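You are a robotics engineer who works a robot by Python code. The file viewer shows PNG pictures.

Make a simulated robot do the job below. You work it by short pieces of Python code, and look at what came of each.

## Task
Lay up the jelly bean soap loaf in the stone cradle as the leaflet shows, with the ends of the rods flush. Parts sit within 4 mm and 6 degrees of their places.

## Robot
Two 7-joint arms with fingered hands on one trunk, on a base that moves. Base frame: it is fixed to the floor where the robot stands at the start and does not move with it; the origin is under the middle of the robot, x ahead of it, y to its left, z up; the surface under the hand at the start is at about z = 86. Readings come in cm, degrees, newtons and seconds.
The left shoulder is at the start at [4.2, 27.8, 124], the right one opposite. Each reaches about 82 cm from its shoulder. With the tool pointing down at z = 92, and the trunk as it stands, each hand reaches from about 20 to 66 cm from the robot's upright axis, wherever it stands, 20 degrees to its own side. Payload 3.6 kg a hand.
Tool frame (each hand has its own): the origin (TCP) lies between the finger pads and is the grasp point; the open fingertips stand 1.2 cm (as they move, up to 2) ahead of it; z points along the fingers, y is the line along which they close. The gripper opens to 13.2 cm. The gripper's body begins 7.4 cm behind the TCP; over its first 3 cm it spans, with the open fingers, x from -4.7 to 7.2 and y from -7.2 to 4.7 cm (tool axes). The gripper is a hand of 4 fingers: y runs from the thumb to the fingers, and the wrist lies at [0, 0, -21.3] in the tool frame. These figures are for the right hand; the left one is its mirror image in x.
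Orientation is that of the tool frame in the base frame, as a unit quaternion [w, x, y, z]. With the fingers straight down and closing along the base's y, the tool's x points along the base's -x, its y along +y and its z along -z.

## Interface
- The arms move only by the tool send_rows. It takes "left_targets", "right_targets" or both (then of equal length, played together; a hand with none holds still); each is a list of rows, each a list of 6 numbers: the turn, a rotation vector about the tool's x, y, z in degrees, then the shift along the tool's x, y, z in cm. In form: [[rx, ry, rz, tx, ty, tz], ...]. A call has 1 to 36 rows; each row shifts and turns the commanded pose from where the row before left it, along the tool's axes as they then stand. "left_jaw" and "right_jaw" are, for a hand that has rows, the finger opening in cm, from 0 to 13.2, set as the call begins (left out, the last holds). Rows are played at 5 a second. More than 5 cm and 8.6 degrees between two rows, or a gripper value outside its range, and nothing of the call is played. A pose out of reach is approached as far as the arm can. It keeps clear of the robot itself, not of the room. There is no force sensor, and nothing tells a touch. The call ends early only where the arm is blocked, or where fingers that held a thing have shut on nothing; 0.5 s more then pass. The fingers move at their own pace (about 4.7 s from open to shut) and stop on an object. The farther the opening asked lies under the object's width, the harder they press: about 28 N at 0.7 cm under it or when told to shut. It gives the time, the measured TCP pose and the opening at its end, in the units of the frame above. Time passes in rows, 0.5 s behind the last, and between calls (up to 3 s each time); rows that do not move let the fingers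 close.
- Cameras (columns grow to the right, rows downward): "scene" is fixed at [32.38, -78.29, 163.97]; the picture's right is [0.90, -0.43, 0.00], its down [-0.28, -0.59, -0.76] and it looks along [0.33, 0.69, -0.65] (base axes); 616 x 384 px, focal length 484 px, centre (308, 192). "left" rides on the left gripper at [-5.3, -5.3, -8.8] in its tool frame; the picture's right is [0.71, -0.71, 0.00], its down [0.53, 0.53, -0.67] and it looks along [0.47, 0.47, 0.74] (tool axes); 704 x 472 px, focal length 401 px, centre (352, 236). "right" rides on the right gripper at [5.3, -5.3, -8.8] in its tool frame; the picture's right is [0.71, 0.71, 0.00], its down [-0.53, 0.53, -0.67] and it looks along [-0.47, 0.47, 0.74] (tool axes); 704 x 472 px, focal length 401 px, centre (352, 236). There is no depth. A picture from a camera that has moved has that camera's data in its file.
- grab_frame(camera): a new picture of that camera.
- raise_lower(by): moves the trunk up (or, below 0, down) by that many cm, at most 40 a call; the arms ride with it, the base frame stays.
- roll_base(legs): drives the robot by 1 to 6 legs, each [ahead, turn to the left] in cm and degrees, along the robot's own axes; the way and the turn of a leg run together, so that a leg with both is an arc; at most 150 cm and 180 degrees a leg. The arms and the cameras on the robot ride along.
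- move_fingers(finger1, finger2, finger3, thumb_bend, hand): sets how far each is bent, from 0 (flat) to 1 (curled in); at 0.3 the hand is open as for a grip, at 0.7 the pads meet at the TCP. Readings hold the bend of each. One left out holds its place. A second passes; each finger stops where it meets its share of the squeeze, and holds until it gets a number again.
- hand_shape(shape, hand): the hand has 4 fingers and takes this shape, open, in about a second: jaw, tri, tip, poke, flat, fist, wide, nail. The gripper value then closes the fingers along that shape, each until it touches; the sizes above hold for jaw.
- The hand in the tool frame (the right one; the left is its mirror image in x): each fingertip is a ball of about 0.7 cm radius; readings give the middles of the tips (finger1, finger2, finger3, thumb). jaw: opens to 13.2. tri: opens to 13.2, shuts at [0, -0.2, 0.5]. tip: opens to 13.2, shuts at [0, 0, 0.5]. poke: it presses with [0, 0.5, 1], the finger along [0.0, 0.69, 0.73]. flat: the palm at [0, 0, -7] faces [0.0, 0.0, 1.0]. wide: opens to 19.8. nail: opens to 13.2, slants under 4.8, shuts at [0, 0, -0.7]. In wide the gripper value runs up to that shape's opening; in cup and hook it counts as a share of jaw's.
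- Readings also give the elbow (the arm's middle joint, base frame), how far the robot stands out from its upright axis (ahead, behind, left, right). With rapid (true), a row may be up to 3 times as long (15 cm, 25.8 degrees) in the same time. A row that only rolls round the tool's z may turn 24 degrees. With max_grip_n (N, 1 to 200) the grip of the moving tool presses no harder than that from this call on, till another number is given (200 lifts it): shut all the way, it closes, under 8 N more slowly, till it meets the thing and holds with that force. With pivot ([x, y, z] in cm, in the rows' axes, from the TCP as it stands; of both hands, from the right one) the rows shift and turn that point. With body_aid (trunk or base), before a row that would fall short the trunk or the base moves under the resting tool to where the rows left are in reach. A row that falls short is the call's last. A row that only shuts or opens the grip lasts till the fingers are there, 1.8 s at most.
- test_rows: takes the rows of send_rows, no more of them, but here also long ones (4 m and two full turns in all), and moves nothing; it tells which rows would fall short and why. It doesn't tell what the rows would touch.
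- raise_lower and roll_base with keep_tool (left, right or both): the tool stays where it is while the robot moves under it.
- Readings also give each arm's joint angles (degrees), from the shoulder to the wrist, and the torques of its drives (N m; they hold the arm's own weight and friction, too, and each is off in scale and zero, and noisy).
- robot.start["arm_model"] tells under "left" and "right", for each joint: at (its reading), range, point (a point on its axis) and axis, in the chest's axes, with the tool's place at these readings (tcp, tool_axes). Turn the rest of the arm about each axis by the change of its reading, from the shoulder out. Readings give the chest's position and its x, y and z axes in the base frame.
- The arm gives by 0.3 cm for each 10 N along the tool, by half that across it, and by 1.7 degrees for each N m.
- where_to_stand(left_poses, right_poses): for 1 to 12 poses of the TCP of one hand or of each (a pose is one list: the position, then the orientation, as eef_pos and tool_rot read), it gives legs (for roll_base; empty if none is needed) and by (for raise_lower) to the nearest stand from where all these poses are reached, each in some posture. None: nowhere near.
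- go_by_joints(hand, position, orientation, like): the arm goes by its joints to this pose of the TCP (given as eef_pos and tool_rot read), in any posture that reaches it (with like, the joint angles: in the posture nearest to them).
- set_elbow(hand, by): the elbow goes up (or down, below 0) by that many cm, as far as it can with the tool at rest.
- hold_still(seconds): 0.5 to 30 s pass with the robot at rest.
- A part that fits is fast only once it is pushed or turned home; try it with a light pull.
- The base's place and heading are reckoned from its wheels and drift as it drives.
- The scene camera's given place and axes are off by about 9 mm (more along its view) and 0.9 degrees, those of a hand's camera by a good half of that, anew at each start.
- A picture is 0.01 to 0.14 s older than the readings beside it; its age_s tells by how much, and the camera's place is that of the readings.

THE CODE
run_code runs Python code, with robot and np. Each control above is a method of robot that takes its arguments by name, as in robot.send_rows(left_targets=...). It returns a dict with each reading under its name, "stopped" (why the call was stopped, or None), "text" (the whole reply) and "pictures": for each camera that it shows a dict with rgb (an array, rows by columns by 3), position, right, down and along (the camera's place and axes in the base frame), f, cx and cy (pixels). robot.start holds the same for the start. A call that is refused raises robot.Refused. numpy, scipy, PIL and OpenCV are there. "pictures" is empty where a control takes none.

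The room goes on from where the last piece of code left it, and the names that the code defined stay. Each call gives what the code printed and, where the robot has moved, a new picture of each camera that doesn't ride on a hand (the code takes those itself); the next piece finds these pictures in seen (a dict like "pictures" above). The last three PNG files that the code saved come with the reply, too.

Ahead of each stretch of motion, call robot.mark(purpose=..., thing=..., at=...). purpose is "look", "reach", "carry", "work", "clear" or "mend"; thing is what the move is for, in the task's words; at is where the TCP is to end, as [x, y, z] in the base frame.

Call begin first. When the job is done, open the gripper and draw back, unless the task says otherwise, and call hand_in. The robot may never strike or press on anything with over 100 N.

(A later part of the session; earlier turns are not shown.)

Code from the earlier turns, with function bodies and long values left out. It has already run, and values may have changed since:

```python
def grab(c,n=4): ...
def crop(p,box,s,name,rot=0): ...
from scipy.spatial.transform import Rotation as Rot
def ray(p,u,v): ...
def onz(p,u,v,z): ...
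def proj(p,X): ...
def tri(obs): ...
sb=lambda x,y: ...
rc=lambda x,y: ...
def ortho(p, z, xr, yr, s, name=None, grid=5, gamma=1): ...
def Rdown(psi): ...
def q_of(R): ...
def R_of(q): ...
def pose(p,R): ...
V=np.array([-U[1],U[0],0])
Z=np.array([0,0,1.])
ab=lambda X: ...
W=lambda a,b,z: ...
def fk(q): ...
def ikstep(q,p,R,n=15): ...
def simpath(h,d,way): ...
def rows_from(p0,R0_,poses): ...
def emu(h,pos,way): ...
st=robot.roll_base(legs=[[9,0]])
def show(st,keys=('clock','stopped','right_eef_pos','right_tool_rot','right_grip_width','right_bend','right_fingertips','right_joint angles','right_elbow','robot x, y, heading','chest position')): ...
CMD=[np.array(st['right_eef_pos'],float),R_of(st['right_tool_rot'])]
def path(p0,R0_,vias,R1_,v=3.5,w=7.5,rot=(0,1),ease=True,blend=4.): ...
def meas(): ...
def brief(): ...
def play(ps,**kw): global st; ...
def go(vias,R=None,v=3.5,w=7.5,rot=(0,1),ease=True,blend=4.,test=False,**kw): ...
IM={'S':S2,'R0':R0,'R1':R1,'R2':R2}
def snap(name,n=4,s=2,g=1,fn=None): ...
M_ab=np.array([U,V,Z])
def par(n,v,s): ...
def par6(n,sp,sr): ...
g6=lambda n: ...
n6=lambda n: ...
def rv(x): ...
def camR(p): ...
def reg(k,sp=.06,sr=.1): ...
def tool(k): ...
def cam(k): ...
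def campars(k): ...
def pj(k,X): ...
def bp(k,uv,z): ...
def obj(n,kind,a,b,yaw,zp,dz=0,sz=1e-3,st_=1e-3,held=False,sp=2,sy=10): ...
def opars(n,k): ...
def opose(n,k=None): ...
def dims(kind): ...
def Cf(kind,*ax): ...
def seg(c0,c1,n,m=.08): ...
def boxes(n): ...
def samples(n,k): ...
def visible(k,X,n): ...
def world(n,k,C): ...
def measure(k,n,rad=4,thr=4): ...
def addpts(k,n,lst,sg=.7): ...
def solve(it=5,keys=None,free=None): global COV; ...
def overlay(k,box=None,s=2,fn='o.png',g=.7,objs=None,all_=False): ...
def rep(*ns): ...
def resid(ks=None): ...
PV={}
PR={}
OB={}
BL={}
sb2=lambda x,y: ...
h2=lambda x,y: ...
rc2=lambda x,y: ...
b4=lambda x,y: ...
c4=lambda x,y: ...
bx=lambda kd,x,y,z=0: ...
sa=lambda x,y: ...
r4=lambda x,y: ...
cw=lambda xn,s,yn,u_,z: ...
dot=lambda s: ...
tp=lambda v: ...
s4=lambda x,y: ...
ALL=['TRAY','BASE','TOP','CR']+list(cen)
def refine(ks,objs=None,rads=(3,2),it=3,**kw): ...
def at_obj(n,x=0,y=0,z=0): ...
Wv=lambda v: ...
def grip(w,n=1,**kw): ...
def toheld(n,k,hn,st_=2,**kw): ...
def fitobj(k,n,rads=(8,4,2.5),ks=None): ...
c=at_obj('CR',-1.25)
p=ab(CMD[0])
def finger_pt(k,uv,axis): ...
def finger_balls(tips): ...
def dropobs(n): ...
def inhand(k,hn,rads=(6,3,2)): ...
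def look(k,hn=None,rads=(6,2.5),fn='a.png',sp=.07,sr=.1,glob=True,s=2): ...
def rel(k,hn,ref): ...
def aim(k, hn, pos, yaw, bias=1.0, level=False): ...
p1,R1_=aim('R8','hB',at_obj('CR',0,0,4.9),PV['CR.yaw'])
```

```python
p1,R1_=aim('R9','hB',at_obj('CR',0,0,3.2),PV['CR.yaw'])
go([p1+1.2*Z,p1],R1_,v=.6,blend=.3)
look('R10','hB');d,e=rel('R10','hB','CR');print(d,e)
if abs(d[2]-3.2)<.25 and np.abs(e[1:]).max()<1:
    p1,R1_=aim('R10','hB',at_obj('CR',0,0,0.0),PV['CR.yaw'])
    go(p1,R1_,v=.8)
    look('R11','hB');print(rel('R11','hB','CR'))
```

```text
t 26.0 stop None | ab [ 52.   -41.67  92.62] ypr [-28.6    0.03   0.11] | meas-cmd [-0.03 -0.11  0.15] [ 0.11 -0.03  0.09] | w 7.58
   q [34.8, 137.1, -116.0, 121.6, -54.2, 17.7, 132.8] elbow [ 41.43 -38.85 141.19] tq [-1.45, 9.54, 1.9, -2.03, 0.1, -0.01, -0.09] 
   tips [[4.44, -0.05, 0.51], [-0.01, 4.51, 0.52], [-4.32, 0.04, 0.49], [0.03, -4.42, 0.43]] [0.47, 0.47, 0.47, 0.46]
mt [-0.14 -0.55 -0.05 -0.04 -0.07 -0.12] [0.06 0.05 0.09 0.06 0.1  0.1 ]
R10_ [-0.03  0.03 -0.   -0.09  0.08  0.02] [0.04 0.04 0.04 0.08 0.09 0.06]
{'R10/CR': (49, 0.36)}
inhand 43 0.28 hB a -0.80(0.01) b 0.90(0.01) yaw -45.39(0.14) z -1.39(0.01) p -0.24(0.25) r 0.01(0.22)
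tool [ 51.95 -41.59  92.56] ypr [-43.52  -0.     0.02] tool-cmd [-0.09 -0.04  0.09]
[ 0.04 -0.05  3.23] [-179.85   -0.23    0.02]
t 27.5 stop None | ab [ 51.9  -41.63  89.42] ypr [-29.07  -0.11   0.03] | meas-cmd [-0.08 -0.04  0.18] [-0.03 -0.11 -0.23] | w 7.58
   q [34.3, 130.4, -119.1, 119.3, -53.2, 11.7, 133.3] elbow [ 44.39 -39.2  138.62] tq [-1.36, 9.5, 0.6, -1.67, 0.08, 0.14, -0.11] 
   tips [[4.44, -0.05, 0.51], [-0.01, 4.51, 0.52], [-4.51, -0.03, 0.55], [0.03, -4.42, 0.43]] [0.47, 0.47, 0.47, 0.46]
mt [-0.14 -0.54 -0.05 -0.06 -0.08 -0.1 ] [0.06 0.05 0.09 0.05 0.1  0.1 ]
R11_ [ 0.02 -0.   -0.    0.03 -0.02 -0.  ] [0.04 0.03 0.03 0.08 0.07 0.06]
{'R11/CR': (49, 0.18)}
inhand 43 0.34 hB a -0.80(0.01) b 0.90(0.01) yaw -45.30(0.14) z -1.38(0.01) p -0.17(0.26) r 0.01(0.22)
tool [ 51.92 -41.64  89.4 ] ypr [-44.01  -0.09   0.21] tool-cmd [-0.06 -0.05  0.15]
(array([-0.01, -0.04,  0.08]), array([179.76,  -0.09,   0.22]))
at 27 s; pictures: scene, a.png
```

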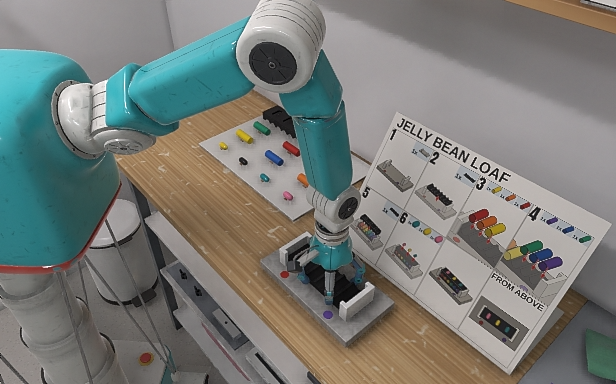

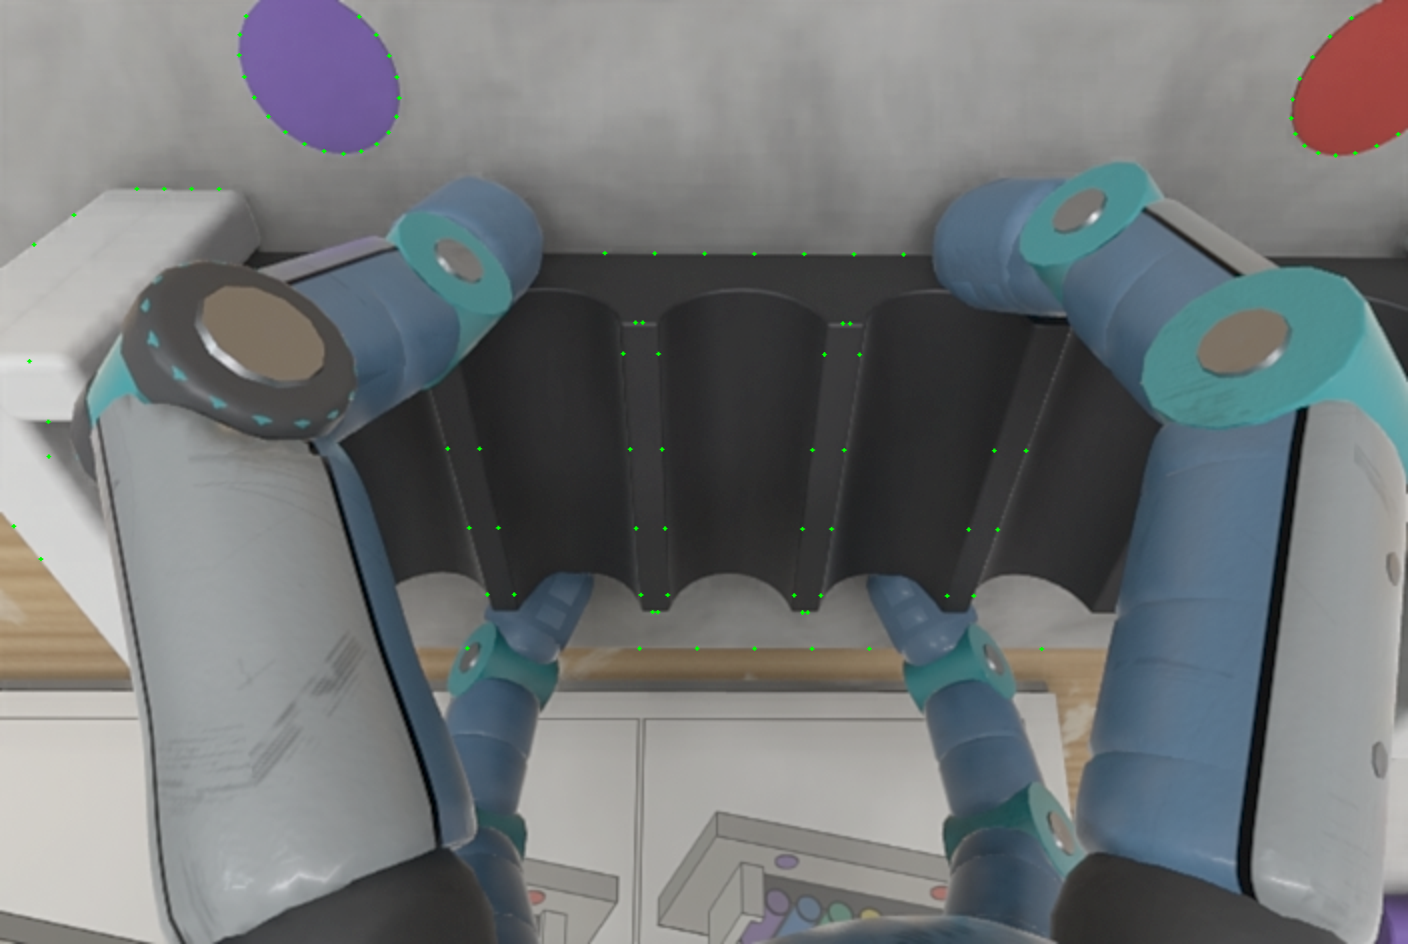

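```python
p=CMD[0].copy()
robot.mark(purpose='clear',thing='grooved bottom slab',at=(p+7*Z).tolist())
play([(p-.08*Z,CMD[1])]*3+path(p-.08*Z,CMD[1],[p+7*Z],CMD[1],v=1.8),right_jaw=9.6)
def fing(**kw):
    global st
    st=robot.move_fingers(hand='right',**kw);brief()
robot.mark(purpose='reach',thing='red rod',at=Wv(at_obj('red',0,0,.7)).tolist())
fing(finger1=0,finger3=0,finger2=.48,thumb_bend=.48)
obj('BS','base',PV['CR.a'],PV['CR.b'],PV['CR.yaw'],['zcr']);ALL.append('BS')
look('R12');rep('CR','BS','zcr','base');print(rel('R12','BS','CR'))
```

```text
t 30.5 stop None | ab [ 51.8  -41.57  96.35] ypr [-29.07   0.     0.  ] | meas-cmd [-0.18  0.02  0.11] [-0.    0.   -0.23] | w 9.56
   q [35.2, 144.5, -112.2, 123.4, -52.8, 24.7, 131.2] elbow [ 38.21 -38.56 143.19] tq [-2.11, 8.87, 2.23, -1.69, 0.1, 0.22, -0.1] 
   tips [[5.54, 0.02, 0.45], [-0.04, 5.44, 0.53], [-5.46, -0.02, 0.51], [0.02, -5.52, 0.52]] [0.41, 0.41, 0.41, 0.41]
t 31.8 stop None | ab [ 51.81 -41.6   96.32] ypr [-29.07   0.     0.  ] | meas-cmd [-0.17 -0.    0.08] [-0.    0.   -0.23] | w 7.98
   q [35.2, 144.4, -112.2, 123.4, -52.8, 24.7, 131.2] elbow [ 38.21 -38.56 143.19] tq [-2.74, 8.55, 2.4, -1.79, 0.13, 0.14, -0.13] 
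   tips [[8.37, -0.05, -0.24], [0.0, 4.34, 0.52], [-8.31, 0.01, -0.25], [0.0, -4.26, 0.52]] [0.19, 0.48, 0.21, 0.44]
mt [-0.16 -0.56 -0.08 -0.02 -0.07 -0.14] [0.06 0.05 0.09 0.05 0.09 0.1 ]
R12_ [ 0.03  0.01  0.02 -0.08  0.04  0.04] [0.03 0.03 0.03 0.07 0.07 0.05]
{'R12/CR': (84, 0.24), 'R12/BS': (99, 0.21)}
tool [ 51.87 -41.56  96.31] ypr [-44.06  -0.1   -0.02] tool-cmd [-0.12  0.04  0.07]
CR a 51.91(0.06) b -40.46(0.04) yaw 90.95(0.12)
BS a 51.95(0.06) b -40.46(0.05) yaw 90.57(0.14)
zcr 87.99(0.09)
sL 16.77 sW 5.57 bH 1.81 pitch 2.50 gw 2.07
(array([ 0.  , -0.04,  0.  ]), array([-0.39,  0.  ,  0.  ]))
at 32 s; pictures: scene, a.png
```

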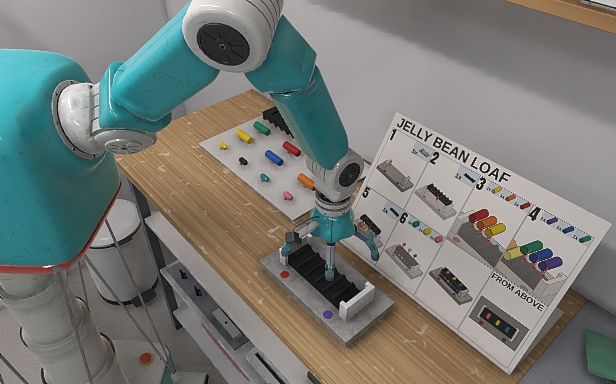

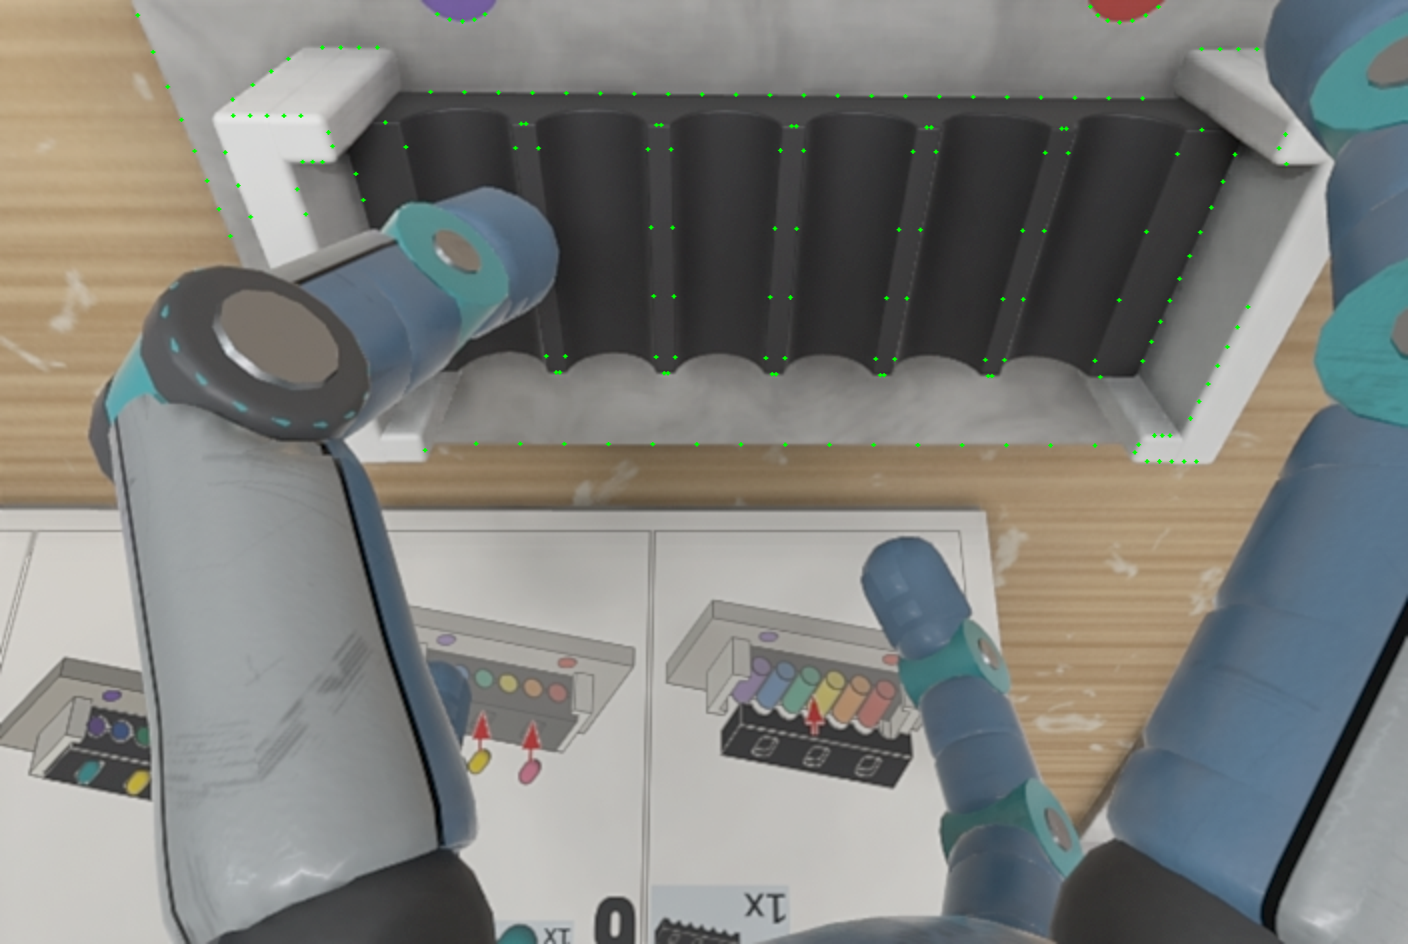

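```python
go([W(57,-22,98),W(69,-6,96.5)],16.2,v=3.5)
look('R13');rep('red','ztray')
```

```text
t 35.3 stop None | ab [68.89 -5.93 96.4 ] ypr [16.21  0.11  0.02] | meas-cmd [-0.11  0.07 -0.1 ] [-0.02  0.11  0.01] | w 9.33
   q [33.8, 90.3, -42.7, 107.5, -90.4, 78.5, 160.6] elbow [ 57.25 -32.12 123.59] tq [10.07, 10.21, 7.06, -0.55, 0.02, 0.15, -0.09] 
   tips [[9.82, 0.04, -1.08], [0.0, 4.34, 0.52], [-10.0, 0.01, -1.34], [0.0, -4.26, 0.52]] [0.02, 0.48, 0.0, 0.48]
mt [-0.19 -0.56 -0.06 -0.01 -0.02 -0.14] [0.05 0.04 0.09 0.05 0.08 0.09]
R13_ [ 0.05 -0.02  0.1   0.04  0.09 -0.14] [0.04 0.03 0.03 0.06 0.06 0.05]
{'R13/TRAY': (12, 0.31), 'R13/TOP': (80, 0.15), 'R13/red': (42, 0.28), 'R13/blue': (42, 0.3), 'R13/green': (3, 0.14), 'R13/yellow': (42, 0.21), 'R13/orange': (5, 0.07), 'R13/purple': (31, 0.14), 'R13/bteal': (7, 0.45), 'R13/bblack': (34, 0.19), 'R13/byellow': (20, 0.6)}
tool [68.95 -5.96 96.49] ypr [1.02 0.26 0.22] tool-cmd [-0.05  0.04 -0.01]
red a 74.89(0.05) b -1.78(0.06) yaw 91.49(0.17)
ztray 86.53(0.09)
at 35 s; pictures: scene, a.png
```

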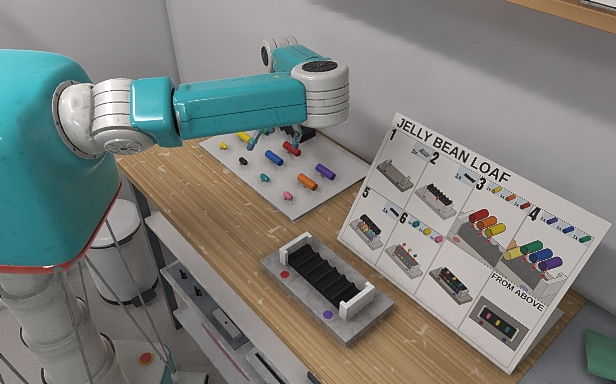

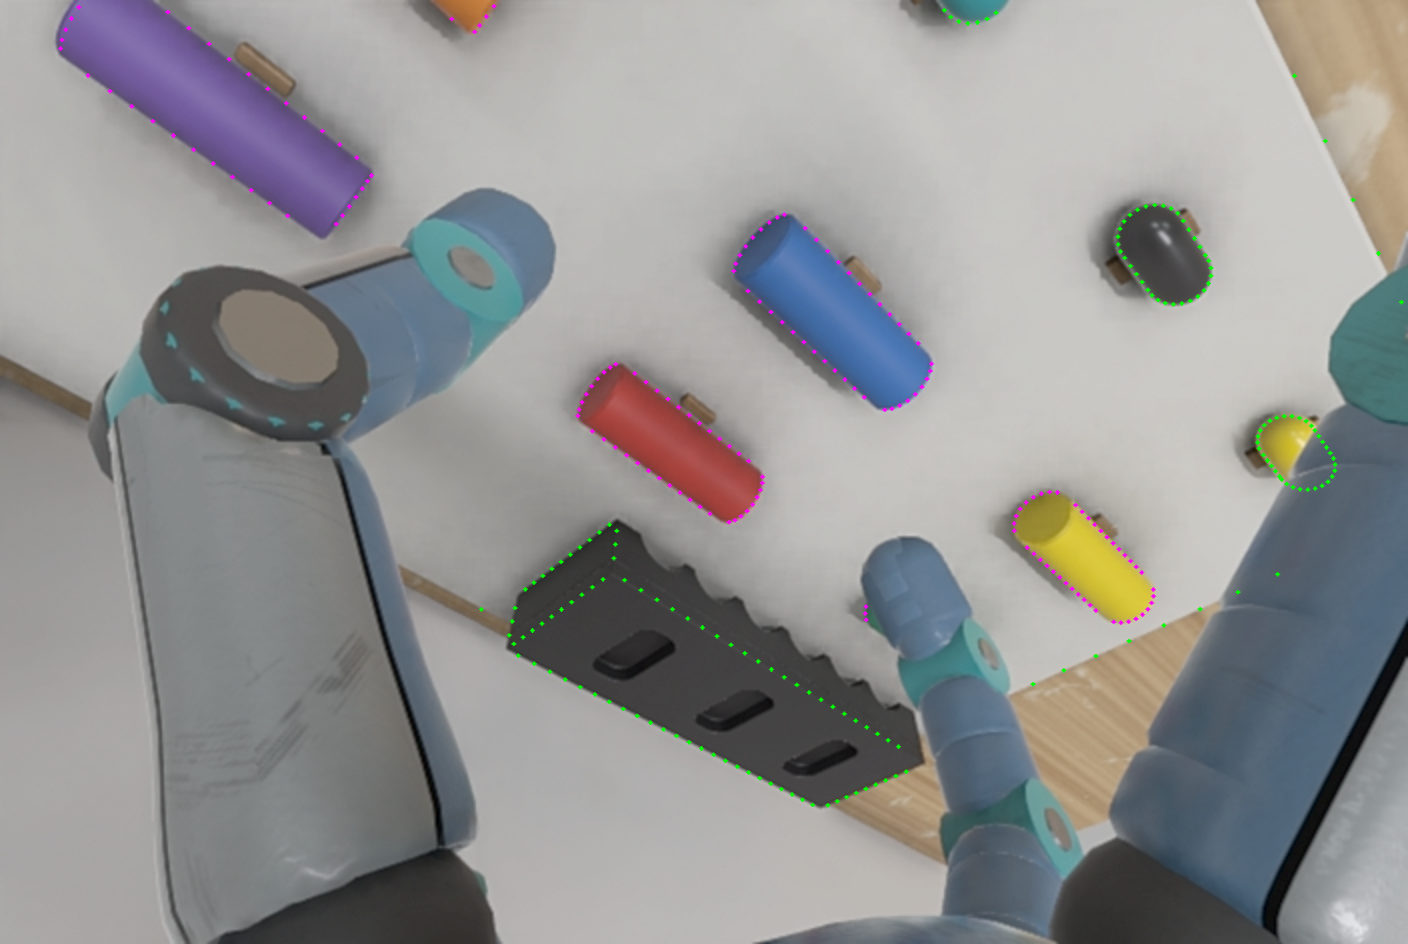

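```python
def finger_balls(tips):
    B=[]
    for v in np.array(tips,float):
        r=np.hypot(v[0],v[1]);j=np.argmax(np.abs(v[:2]));e=np.zeros(3);e[j]=np.sign(v[j])
        rr=[.7,3.4,4.55,5.6,7.3,10.5]
        ch=[(3.0,-8.5,1.2),(np.interp(r,rr,[4,5.4,5.9,6.16,5.86,6.7]),np.interp(r,rr,[-3.1,-3.5,-3.76,-3.96,-3.75,-4.5]),1.15),(np.interp(r,rr,[1.6,4,4.95,5.77,6.89,9.1]),v[2]-np.interp(r,[7.3,10.5],[1.75,1.1]),.95),(r,v[2],.8)]
        for a,b in zip(ch,ch[1:]):
            for s in np.linspace(0,1,8):
                x=np.array(a)*(1-s)+np.array(b)*s;B.append(np.r_[e*x[0]+[0,0,x[1]],x[2]])
    return np.array(B)
refine(['R13'],rads=(2,),it=2);rep('red','ztray')
g=Wv(at_obj('red',0,0,.8)+[.04,0,0]);psi=PV['red.yaw']-75
go([g+4.5*Z,g],psi,test=True)
go([g+4.5*Z,g],psi,v=2,blend=2.5,max_grip_n=8)
look('R14',glob=False);print(ab(CMD[0]),at_obj('red'))
```

```text
red a 74.89(0.05) b -1.78(0.06) yaw 91.50(0.17)
ztray 86.53(0.09)
5 every row is in reach
right fingertips at the last pose, as now bent (base frame): [[63.4, 14.9, 89.5], [71.6, 21.8, 87.9], [82.4, 20.5, 89.7], [74.1, 13.5, 87.9]]
t 37.4 stop None | ab [74.79 -1.84 88.33] ypr [16.21  0.11  0.02] | meas-cmd [-0.13 -0.06  0.01] [-0.02  0.11 -0.28] | w 9.33
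   q [38.8, 72.2, -48.3, 84.5, -99.7, 77.9, 151.9] elbow [ 59.47 -25.55 116.53] tq [12.41, 10.92, 7.15, 0.5, 0.09, 0.12, -0.03] 
   tips [[9.82, 0.04, -1.08], [0.0, 4.34, 0.52], [-10.18, 0.05, -1.5], [0.0, -4.26, 0.52]] [0.02, 0.48, 0.0, 0.48]
mt [-0.19 -0.56 -0.06 -0.01 -0.02 -0.14] [0.05 0.04 0.09 0.05 0.08 0.09]
R14_ [-0.03  0.17 -0.07 -0.08  0.04  0.07] [0.   0.01 0.01 0.06 0.05 0.04]
{'R14/TOP': (67, 0.24), 'R14/red': (42, 0.4), 'R14/blue': (32, 0.27), 'R14/green': (16, 0.34)}
tool [74.77 -1.72 88.23] ypr [1.27 0.19 0.08] tool-cmd [-0.16  0.06 -0.09]
[74.93 -1.78 88.32] [74.89 -1.78 87.52]
at 37 s; pictures: scene, a.png
```

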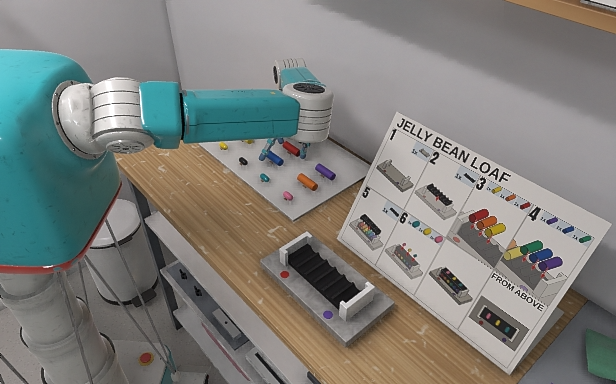

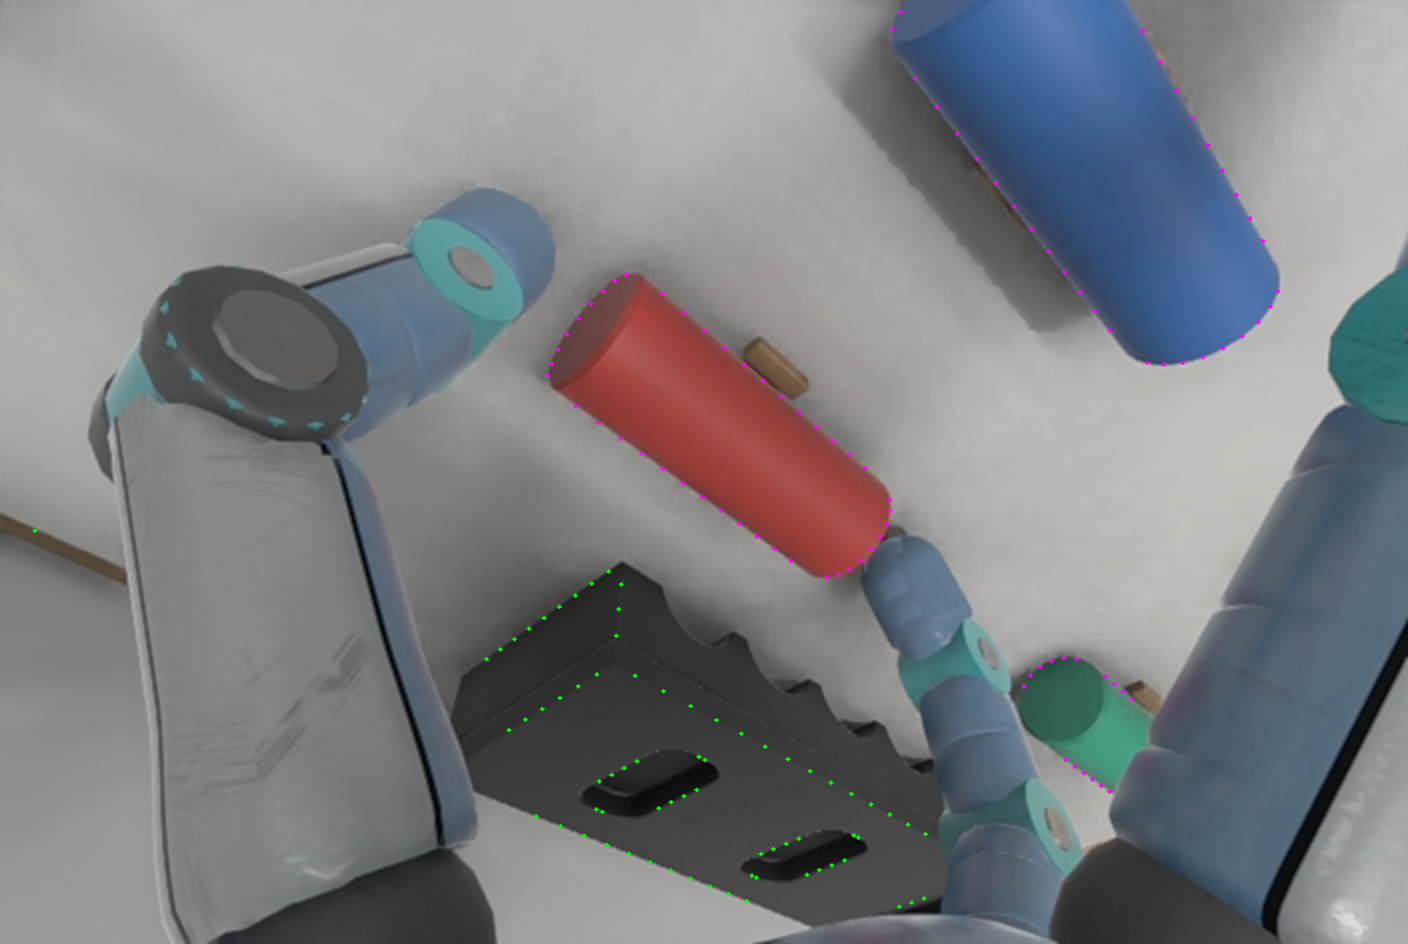

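```python
fing(finger2=.565,thumb_bend=.565)
ALL.remove('red');toheld('red','R14','hred')
snap('R15',s=0);reg('R15');IM['R15']['objs']=ALL+['hred'];inhand('R15','hred',(10,4,2));overlay('R15',fn='b.png',s=1.3)
slot={'red':6.25,'orange':3.75,'yellow':1.25,'green':-1.25,'blue':-3.75,'purple':-6.25}
tg=Wv(at_obj('BS',slot['red'],0,1.8+.75))
robot.mark(purpose='carry',thing='red rod',at=tg.tolist())
p=CMD[0].copy()
go([p+8*Z,W(58,-20,97),tg+6*Z,tg],105.6,test=True)
```

```text
t 38.7 stop None | ab [74.8  -1.82 88.38] ypr [16.21  0.11  0.02] | meas-cmd [-0.13 -0.04  0.06] [-0.02  0.11 -0.28] | w 8.89
   q [38.8, 72.3, -48.3, 84.5, -99.7, 77.9, 151.9] elbow [ 59.47 -25.55 116.53] tq [12.75, 10.33, 6.65, 0.14, -0.02, 0.23, -0.11] 
   tips [[9.82, 0.04, -1.08], [-0.02, 3.58, 0.63], [-10.18, 0.05, -1.5], [0.03, -3.11, 0.66]] [0.02, 0.52, 0.0, 0.56]
inhand 32 0.25 hred a 0.09(0.02) b 0.27(0.03) yaw 90.37(0.47) z -0.77(0.04) p -0.29(0.81)
19 every row is in reach
right fingertips at the last pose, as now bent (base frame): [[61.5, -29.1, 91.7], [55.4, -20.6, 90.0], [56.2, -9.8, 92.1], [61.9, -18.8, 90.0]]
at 39 s; pictures: scene, b.png
```

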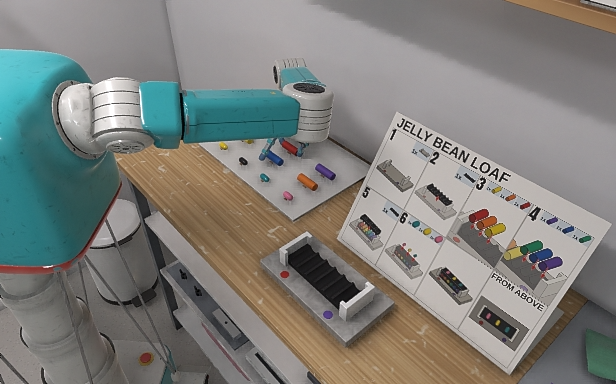

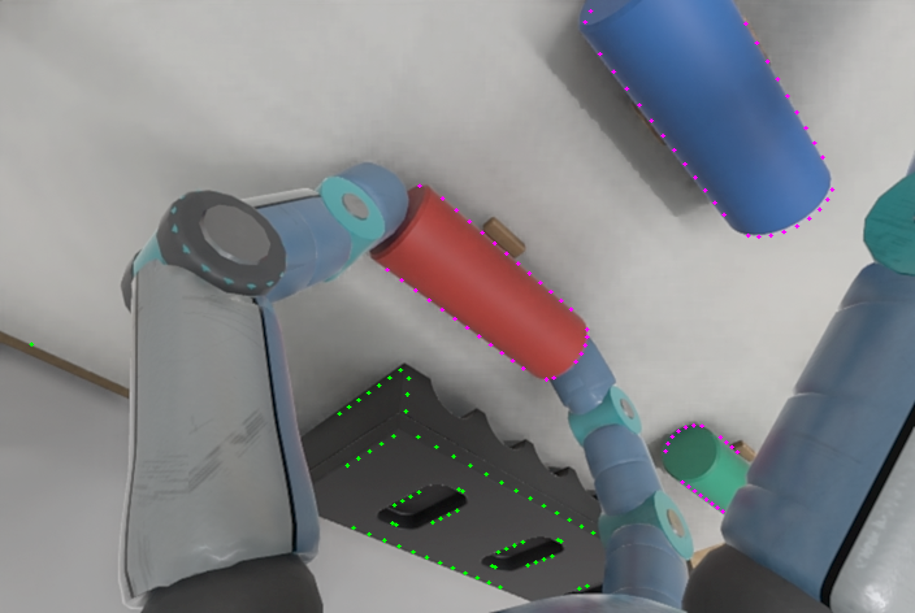

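```python
p=CMD[0].copy()
go([p+4*Z],v=1.3)
snap('R16',s=0);reg('R16');IM['R16']['objs']=ALL+['hred'];inhand('R16','hred',(10,4,2))
def aim2(hn,pos,yaw,psi0,bias=(-.08,0,.08),tilt=0):
    # tool pose near yaw psi0 that puts the held thing at pos with this yaw; tilt about the tool's y
    dy=(yaw-(psi0-15+PV[hn+'.yaw'])+90)%180-90;R=Rdown(psi0+dy)*Rot.from_euler('y',tilt,degrees=True)
    off=R.apply(np.array([-PV[hn+'.a'],PV[hn+'.b'],-PV[hn+'.z']]))
    return Wv(np.asarray(pos)-bias)-off,R
if abs(PV['hred.z']+.77)<.25:
    p1,R1_=aim2('hred',at_obj('BS',6.25,0,1.8+3.6),PV['BS.yaw']+90,105.6)
    go([p+8*Z,W(58,-20,97),p1+3*Z,p1],R1_,v=3.5,rot=(.12,.9))
    look('R17','hred');print(rel('R17','hred','BS'))
else: overlay('R16',fn='a.png')
```

```text
t 39.9 stop None | ab [74.85 -1.87 92.4 ] ypr [16.21  0.    0.  ] | meas-cmd [-0.08 -0.09  0.08] [-0.    0.   -0.28] | w 8.85
   q [41.0, 75.5, -46.6, 87.5, -97.2, 81.7, 152.8] elbow [ 59.82 -26.14 118.23] tq [12.84, 10.32, 7.75, 0.31, 0.12, 0.18, -0.03] 
   tips [[9.82, 0.04, -1.08], [-0.02, 3.58, 0.63], [-10.18, 0.05, -1.5], [-0.08, -2.89, 0.49]] [0.02, 0.52, 0.0, 0.56]
inhand 29 0.14 hred a 0.06(0.02) b 0.32(0.03) yaw 89.99(0.45) z -0.68(0.04) p 1.35(0.80)
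t 44.1 stop None | ab [ 52.16 -34.34  94.07] ypr [105.37   0.     0.  ] | meas-cmd [-0.16 -0.07  0.09] [ 0.   -0.   -0.23] | w 8.85
   q [22.3, 138.2, -96.8, 133.3, -75.4, 16.7, 31.2] elbow [ 43.05 -36.56 142.91] tq [-1.17, 9.58, 2.43, -1.39, 0.05, 0.18, -0.02] 
   tips [[9.82, 0.04, -1.08], [-0.02, 3.58, 0.63], [-10.18, 0.05, -1.5], [-0.08, -2.89, 0.49]] [0.02, 0.52, 0.0, 0.56]
mt [-0.13 -0.53 -0.08  0.   -0.09 -0.1 ] [0.03 0.03 0.09 0.04 0.06 0.06]
R17_ [ 0.   -0.06 -0.07  0.02 -0.03 -0.07] [0.05 0.05 0.03 0.08 0.09 0.06]
{'R17/TRAY': (12, 0.19), 'R17/CR': (49, 0.61), 'R17/BS': (43, 1.05)}
inhand 31 0.19 hred a -0.02(0.02) b 0.32(0.03) yaw 89.59(0.43) z -0.63(0.04) p 1.89(0.73)
tool [ 52.16 -34.41  93.97] ypr [90.16 -0.07  0.05] tool-cmd [-0.15 -0.14 -0.01]
(array([6.  , 0.03, 5.32]), array([89.22,  1.84, -0.07]))
at 44 s; pictures: scene, a.png
```

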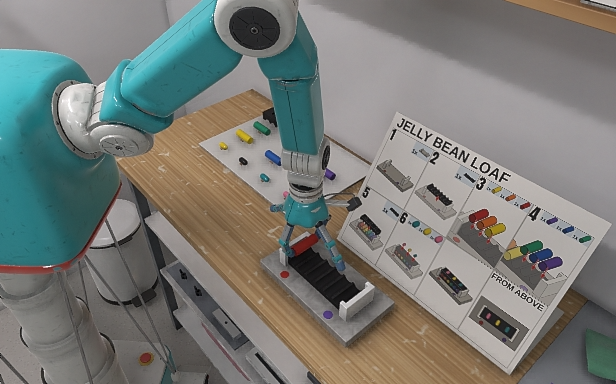

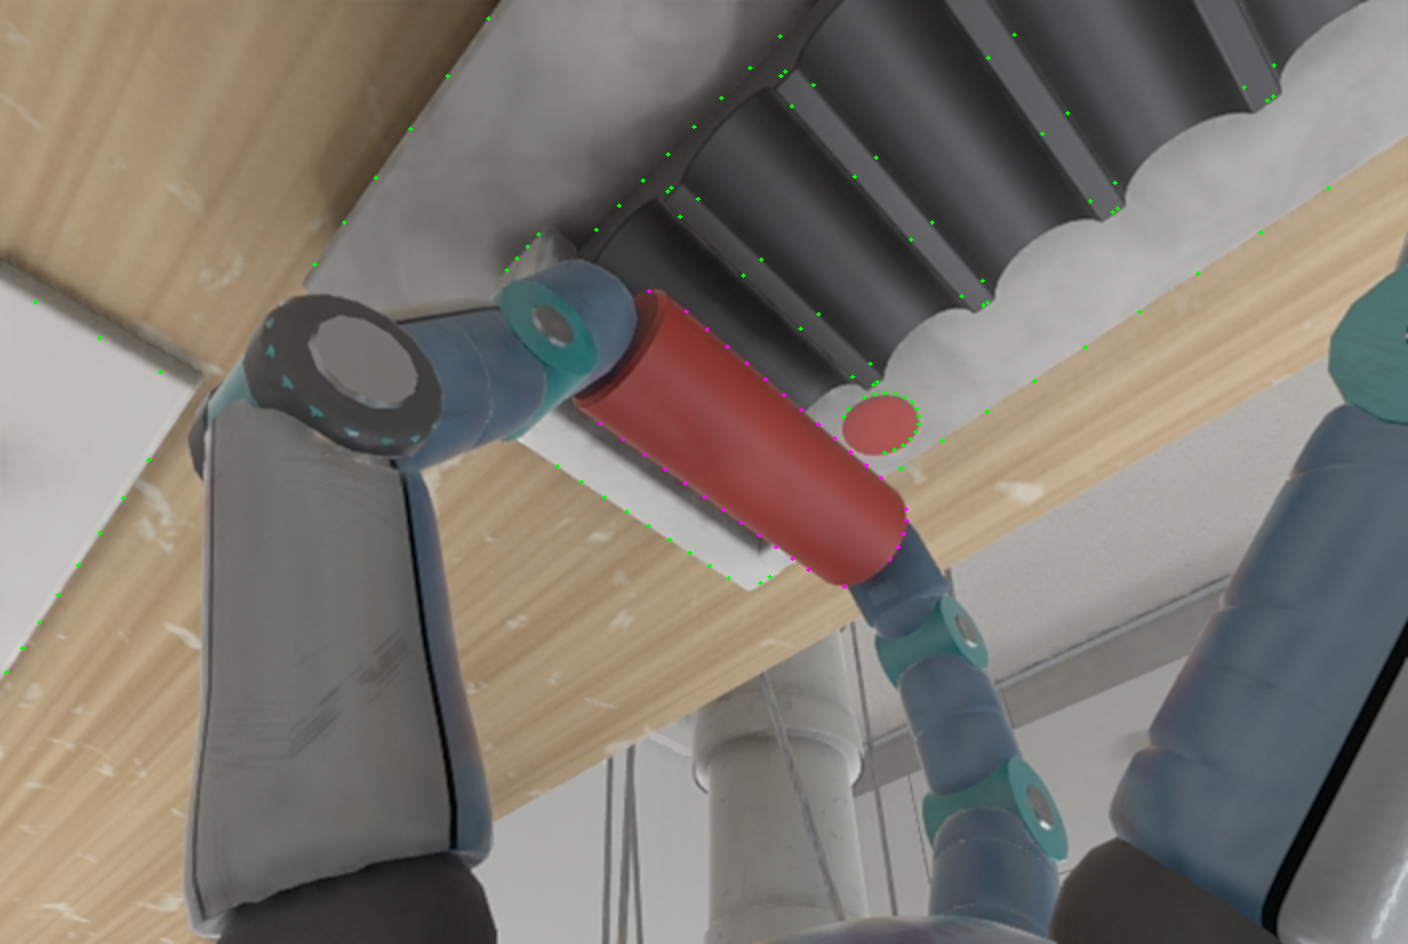

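```python
refine(['R17'],objs=ALL,rads=(4,3,2),it=3);rep('mt','R17_','CR','BS','zcr','ztray','cradle');resid(['R17']);inhand('R17','hred');print(rel('R17','hred','BS'))
p1,R1_=aim('R17','hred',at_obj('BS',6.25,0,1.83),PV['BS.yaw']+90)
go([p1+2*Z,p1],R1_,v=1.0,blend=.8)
def look(k,hn=None,rads=(7,4,2.5),fn='a.png',sp=.07,sr=.1,glob=True,s=2):
    snap(k,s=0);reg(k,sp,sr);IM[k]['objs']=ALL+([hn] if hn else [])
    loc=dict(keys=[(k,n) for n in ALL],free=lambda p:p.startswith(k+'_'))
    refine([k],objs=ALL,rads=rads,it=4,**loc)
    if glob: refine([k],objs=ALL,rads=(2.5,),it=3)
    rep('mt',k+'_');resid([k])
    if not glob:
        for n in ALL: BL.pop((k,n),None)
    if hn: inhand(k,hn)
    Rt,t=tool(k);print('tool',t,'ypr',Rot.from_matrix(Rt@np.diag([-1.,1,-1])).as_euler('ZYX',degrees=True),'tool-cmd',t-ab(CMD[0]))
    if fn: overlay(k,fn=fn,s=s)
look('R18','hred');print(rel('R18','hred','BS'))
```

```text
mt [-0.11 -0.54 -0.08 -0.02 -0.11 -0.08] [0.03 0.03 0.09 0.04 0.06 0.06]
R17_ [ 0.03 -0.07 -0.05 -0.01  0.01  0.05] [0.05 0.05 0.03 0.08 0.09 0.06]
CR a 51.89(0.04) b -40.42(0.03) yaw 90.88(0.08)
BS a 51.90(0.04) b -40.42(0.03) yaw 90.48(0.10)
zcr 88.01(0.09)
ztray 86.59(0.09)
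cL 24.89 cW 12.91 oL 18.93 oW 7.24 iL 16.98 iW 5.76 wH 3.92 wgL 15.36 dotx 6.27 doty 4.99 dotr 0.91
{'R17/TRAY': (10, 0.17), 'R17/CR': (46, 0.42), 'R17/BS': (42, 0.26)}
inhand 32 0.24 hred a -0.04(0.02) b 0.30(0.02) yaw 89.65(0.43) z -0.61(0.04) p 1.74(0.73)
(array([ 5.96, -0.04,  5.37]), array([89.45,  1.65, -0.04]))
t 45.3 stop None | ab [ 52.05 -33.95  90.58] ypr [105.85   0.09  -0.07] | meas-cmd [-0.22  0.03  0.14] [-0.07 -0.09 -0.3 ] | w 8.84
   q [14.9, 130.7, -93.0, 131.5, -94.2, 11.4, 51.1] elbow [ 46.36 -36.45 140.19] tq [0.08, 9.75, 1.21, -0.02, 0.04, -0.14, 0.0] 
   tips [[9.82, 0.04, -1.08], [-0.04, 3.71, 0.56], [-10.18, 0.05, -1.5], [-0.08, -2.89, 0.49]] [0.02, 0.52, 0.0, 0.56]
mt [-0.09 -0.55 -0.09 -0.   -0.11 -0.07] [0.03 0.03 0.09 0.04 0.06 0.06]
R18_ [ 0.06 -0.07  0.01 -0.06 -0.    0.06] [0.04 0.04 0.02 0.08 0.07 0.06]
{'R18/TRAY': (6, 0.14), 'R18/CR': (55, 0.47), 'R18/BS': (52, 0.2)}
inhand 35 0.17 hred a -0.12(0.02) b 0.28(0.02) yaw 89.55(0.44) z -0.41(0.03) p 1.28(0.71)
tool [ 52.21 -34.08  90.59] ypr [90.78  0.08 -0.05] tool-cmd [-0.06 -0.1   0.14]
(array([ 6.21, -0.12,  2.15]), array([89.87,  1.33,  0.08]))
at 45 s; pictures: scene, a.png
```

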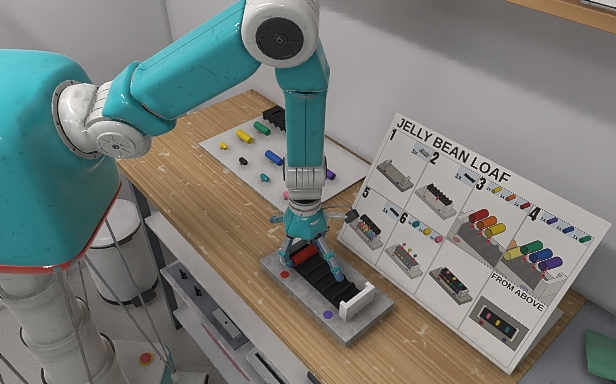

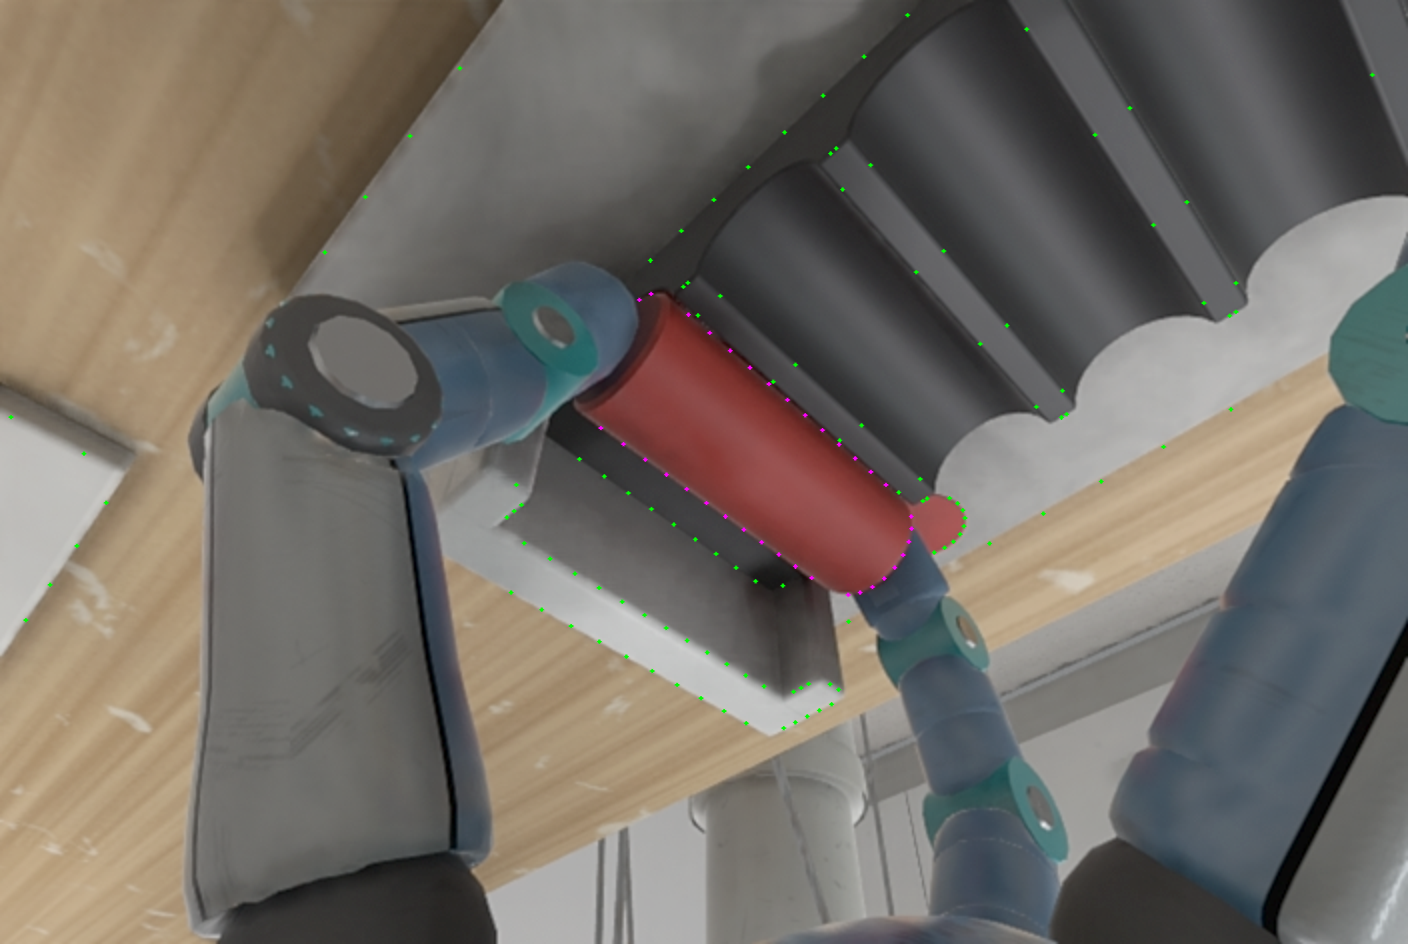

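```python
def onplane(k,uv,n,axis,val):
    R,t=cam(k);Ro,to=opose(n,k);o=Ro.T@(t-to);p=IM[k];d=Ro.T@R@np.array([(uv[0]-p['cx'])/p['f'],(uv[1]-p['cy'])/p['f'],1]);return o+d*(val-o[axis])/d[axis]
for uv in [(1247,300),(1255,262),(1285,228),(1330,205),(1385,196),(1075,402),(1095,355),(1140,325),(1185,315),(1218,320)]: print(onplane('R18',h2(*uv),'BS',1,PV['sW']/2),end=' ')
print();rep('rod')
robot.mark(purpose='clear',thing='red rod',at=(CMD[0]+6*Z).tolist())
fing(finger2=.47,thumb_bend=.48)
def placed(n,x,y=0,z=1.85,ref='BS',kind='rod'):
    q=at_obj(ref,x,y,z);obj('P'+n,kind,q[0],q[1],PV[ref+'.yaw']+90,['zcr'],dz=q[2]-PV['zcr'],sz=.1,sp=.3,sy=1 if kind=='rod' else 5);ALL.append('P'+n)
placed('red',6.25)
look('R19');fitobj('R19','Pred');print(rel('R19','Pred','BS'));overlay('R19',fn='a.png')
```

```text
[-0.23  2.77  1.74] [-0.62  2.77  1.18] [-1.15  2.77  0.91] [-1.67  2.77  1.01] [-2.1   2.77  1.42] [2.27 2.77 1.7 ] [1.69 2.77 1.04] [0.96 2.77 1.01] [0.44 2.77 1.34] [0.18 2.77 1.78] 
rodL 5.45 rodR 0.99
t 46.3 stop None | ab [ 52.09 -33.88  90.57] ypr [105.85   0.     0.  ] | meas-cmd [-0.18  0.1   0.13] [ 0.  -0.  -0.3] | w 9.34
   q [14.9, 130.6, -93.2, 131.6, -94.9, 11.3, 51.7] elbow [ 46.24 -36.66 140.38] tq [0.49, 11.27, 1.37, -0.73, 0.08, 0.11, -0.06] 
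   tips [[9.82, 0.04, -1.08], [-0.02, 4.33, 0.6], [-10.18, 0.05, -1.5], [0.01, -4.41, 0.55]] [0.02, 0.47, 0.0, 0.49]
mt [-0.07 -0.55 -0.1   0.01 -0.1  -0.06] [0.03 0.03 0.09 0.04 0.06 0.06]
R19_ [ 0.04 -0.09 -0.04 -0.08  0.02  0.02] [0.04 0.03 0.02 0.08 0.07 0.06]
{'R19/CR': (57, 0.41), 'R19/BS': (55, 0.19), 'R19/Pred': (8, 0.31)}
tool [ 52.13 -34.04  90.48] ypr [90.83  0.03 -0.01] tool-cmd [-0.14 -0.06  0.04]
(array([ 6.21, -0.1 ,  2.08]), array([90.36,  0.  ,  0.  ]))
at 46 s; pictures: scene, a.png
```

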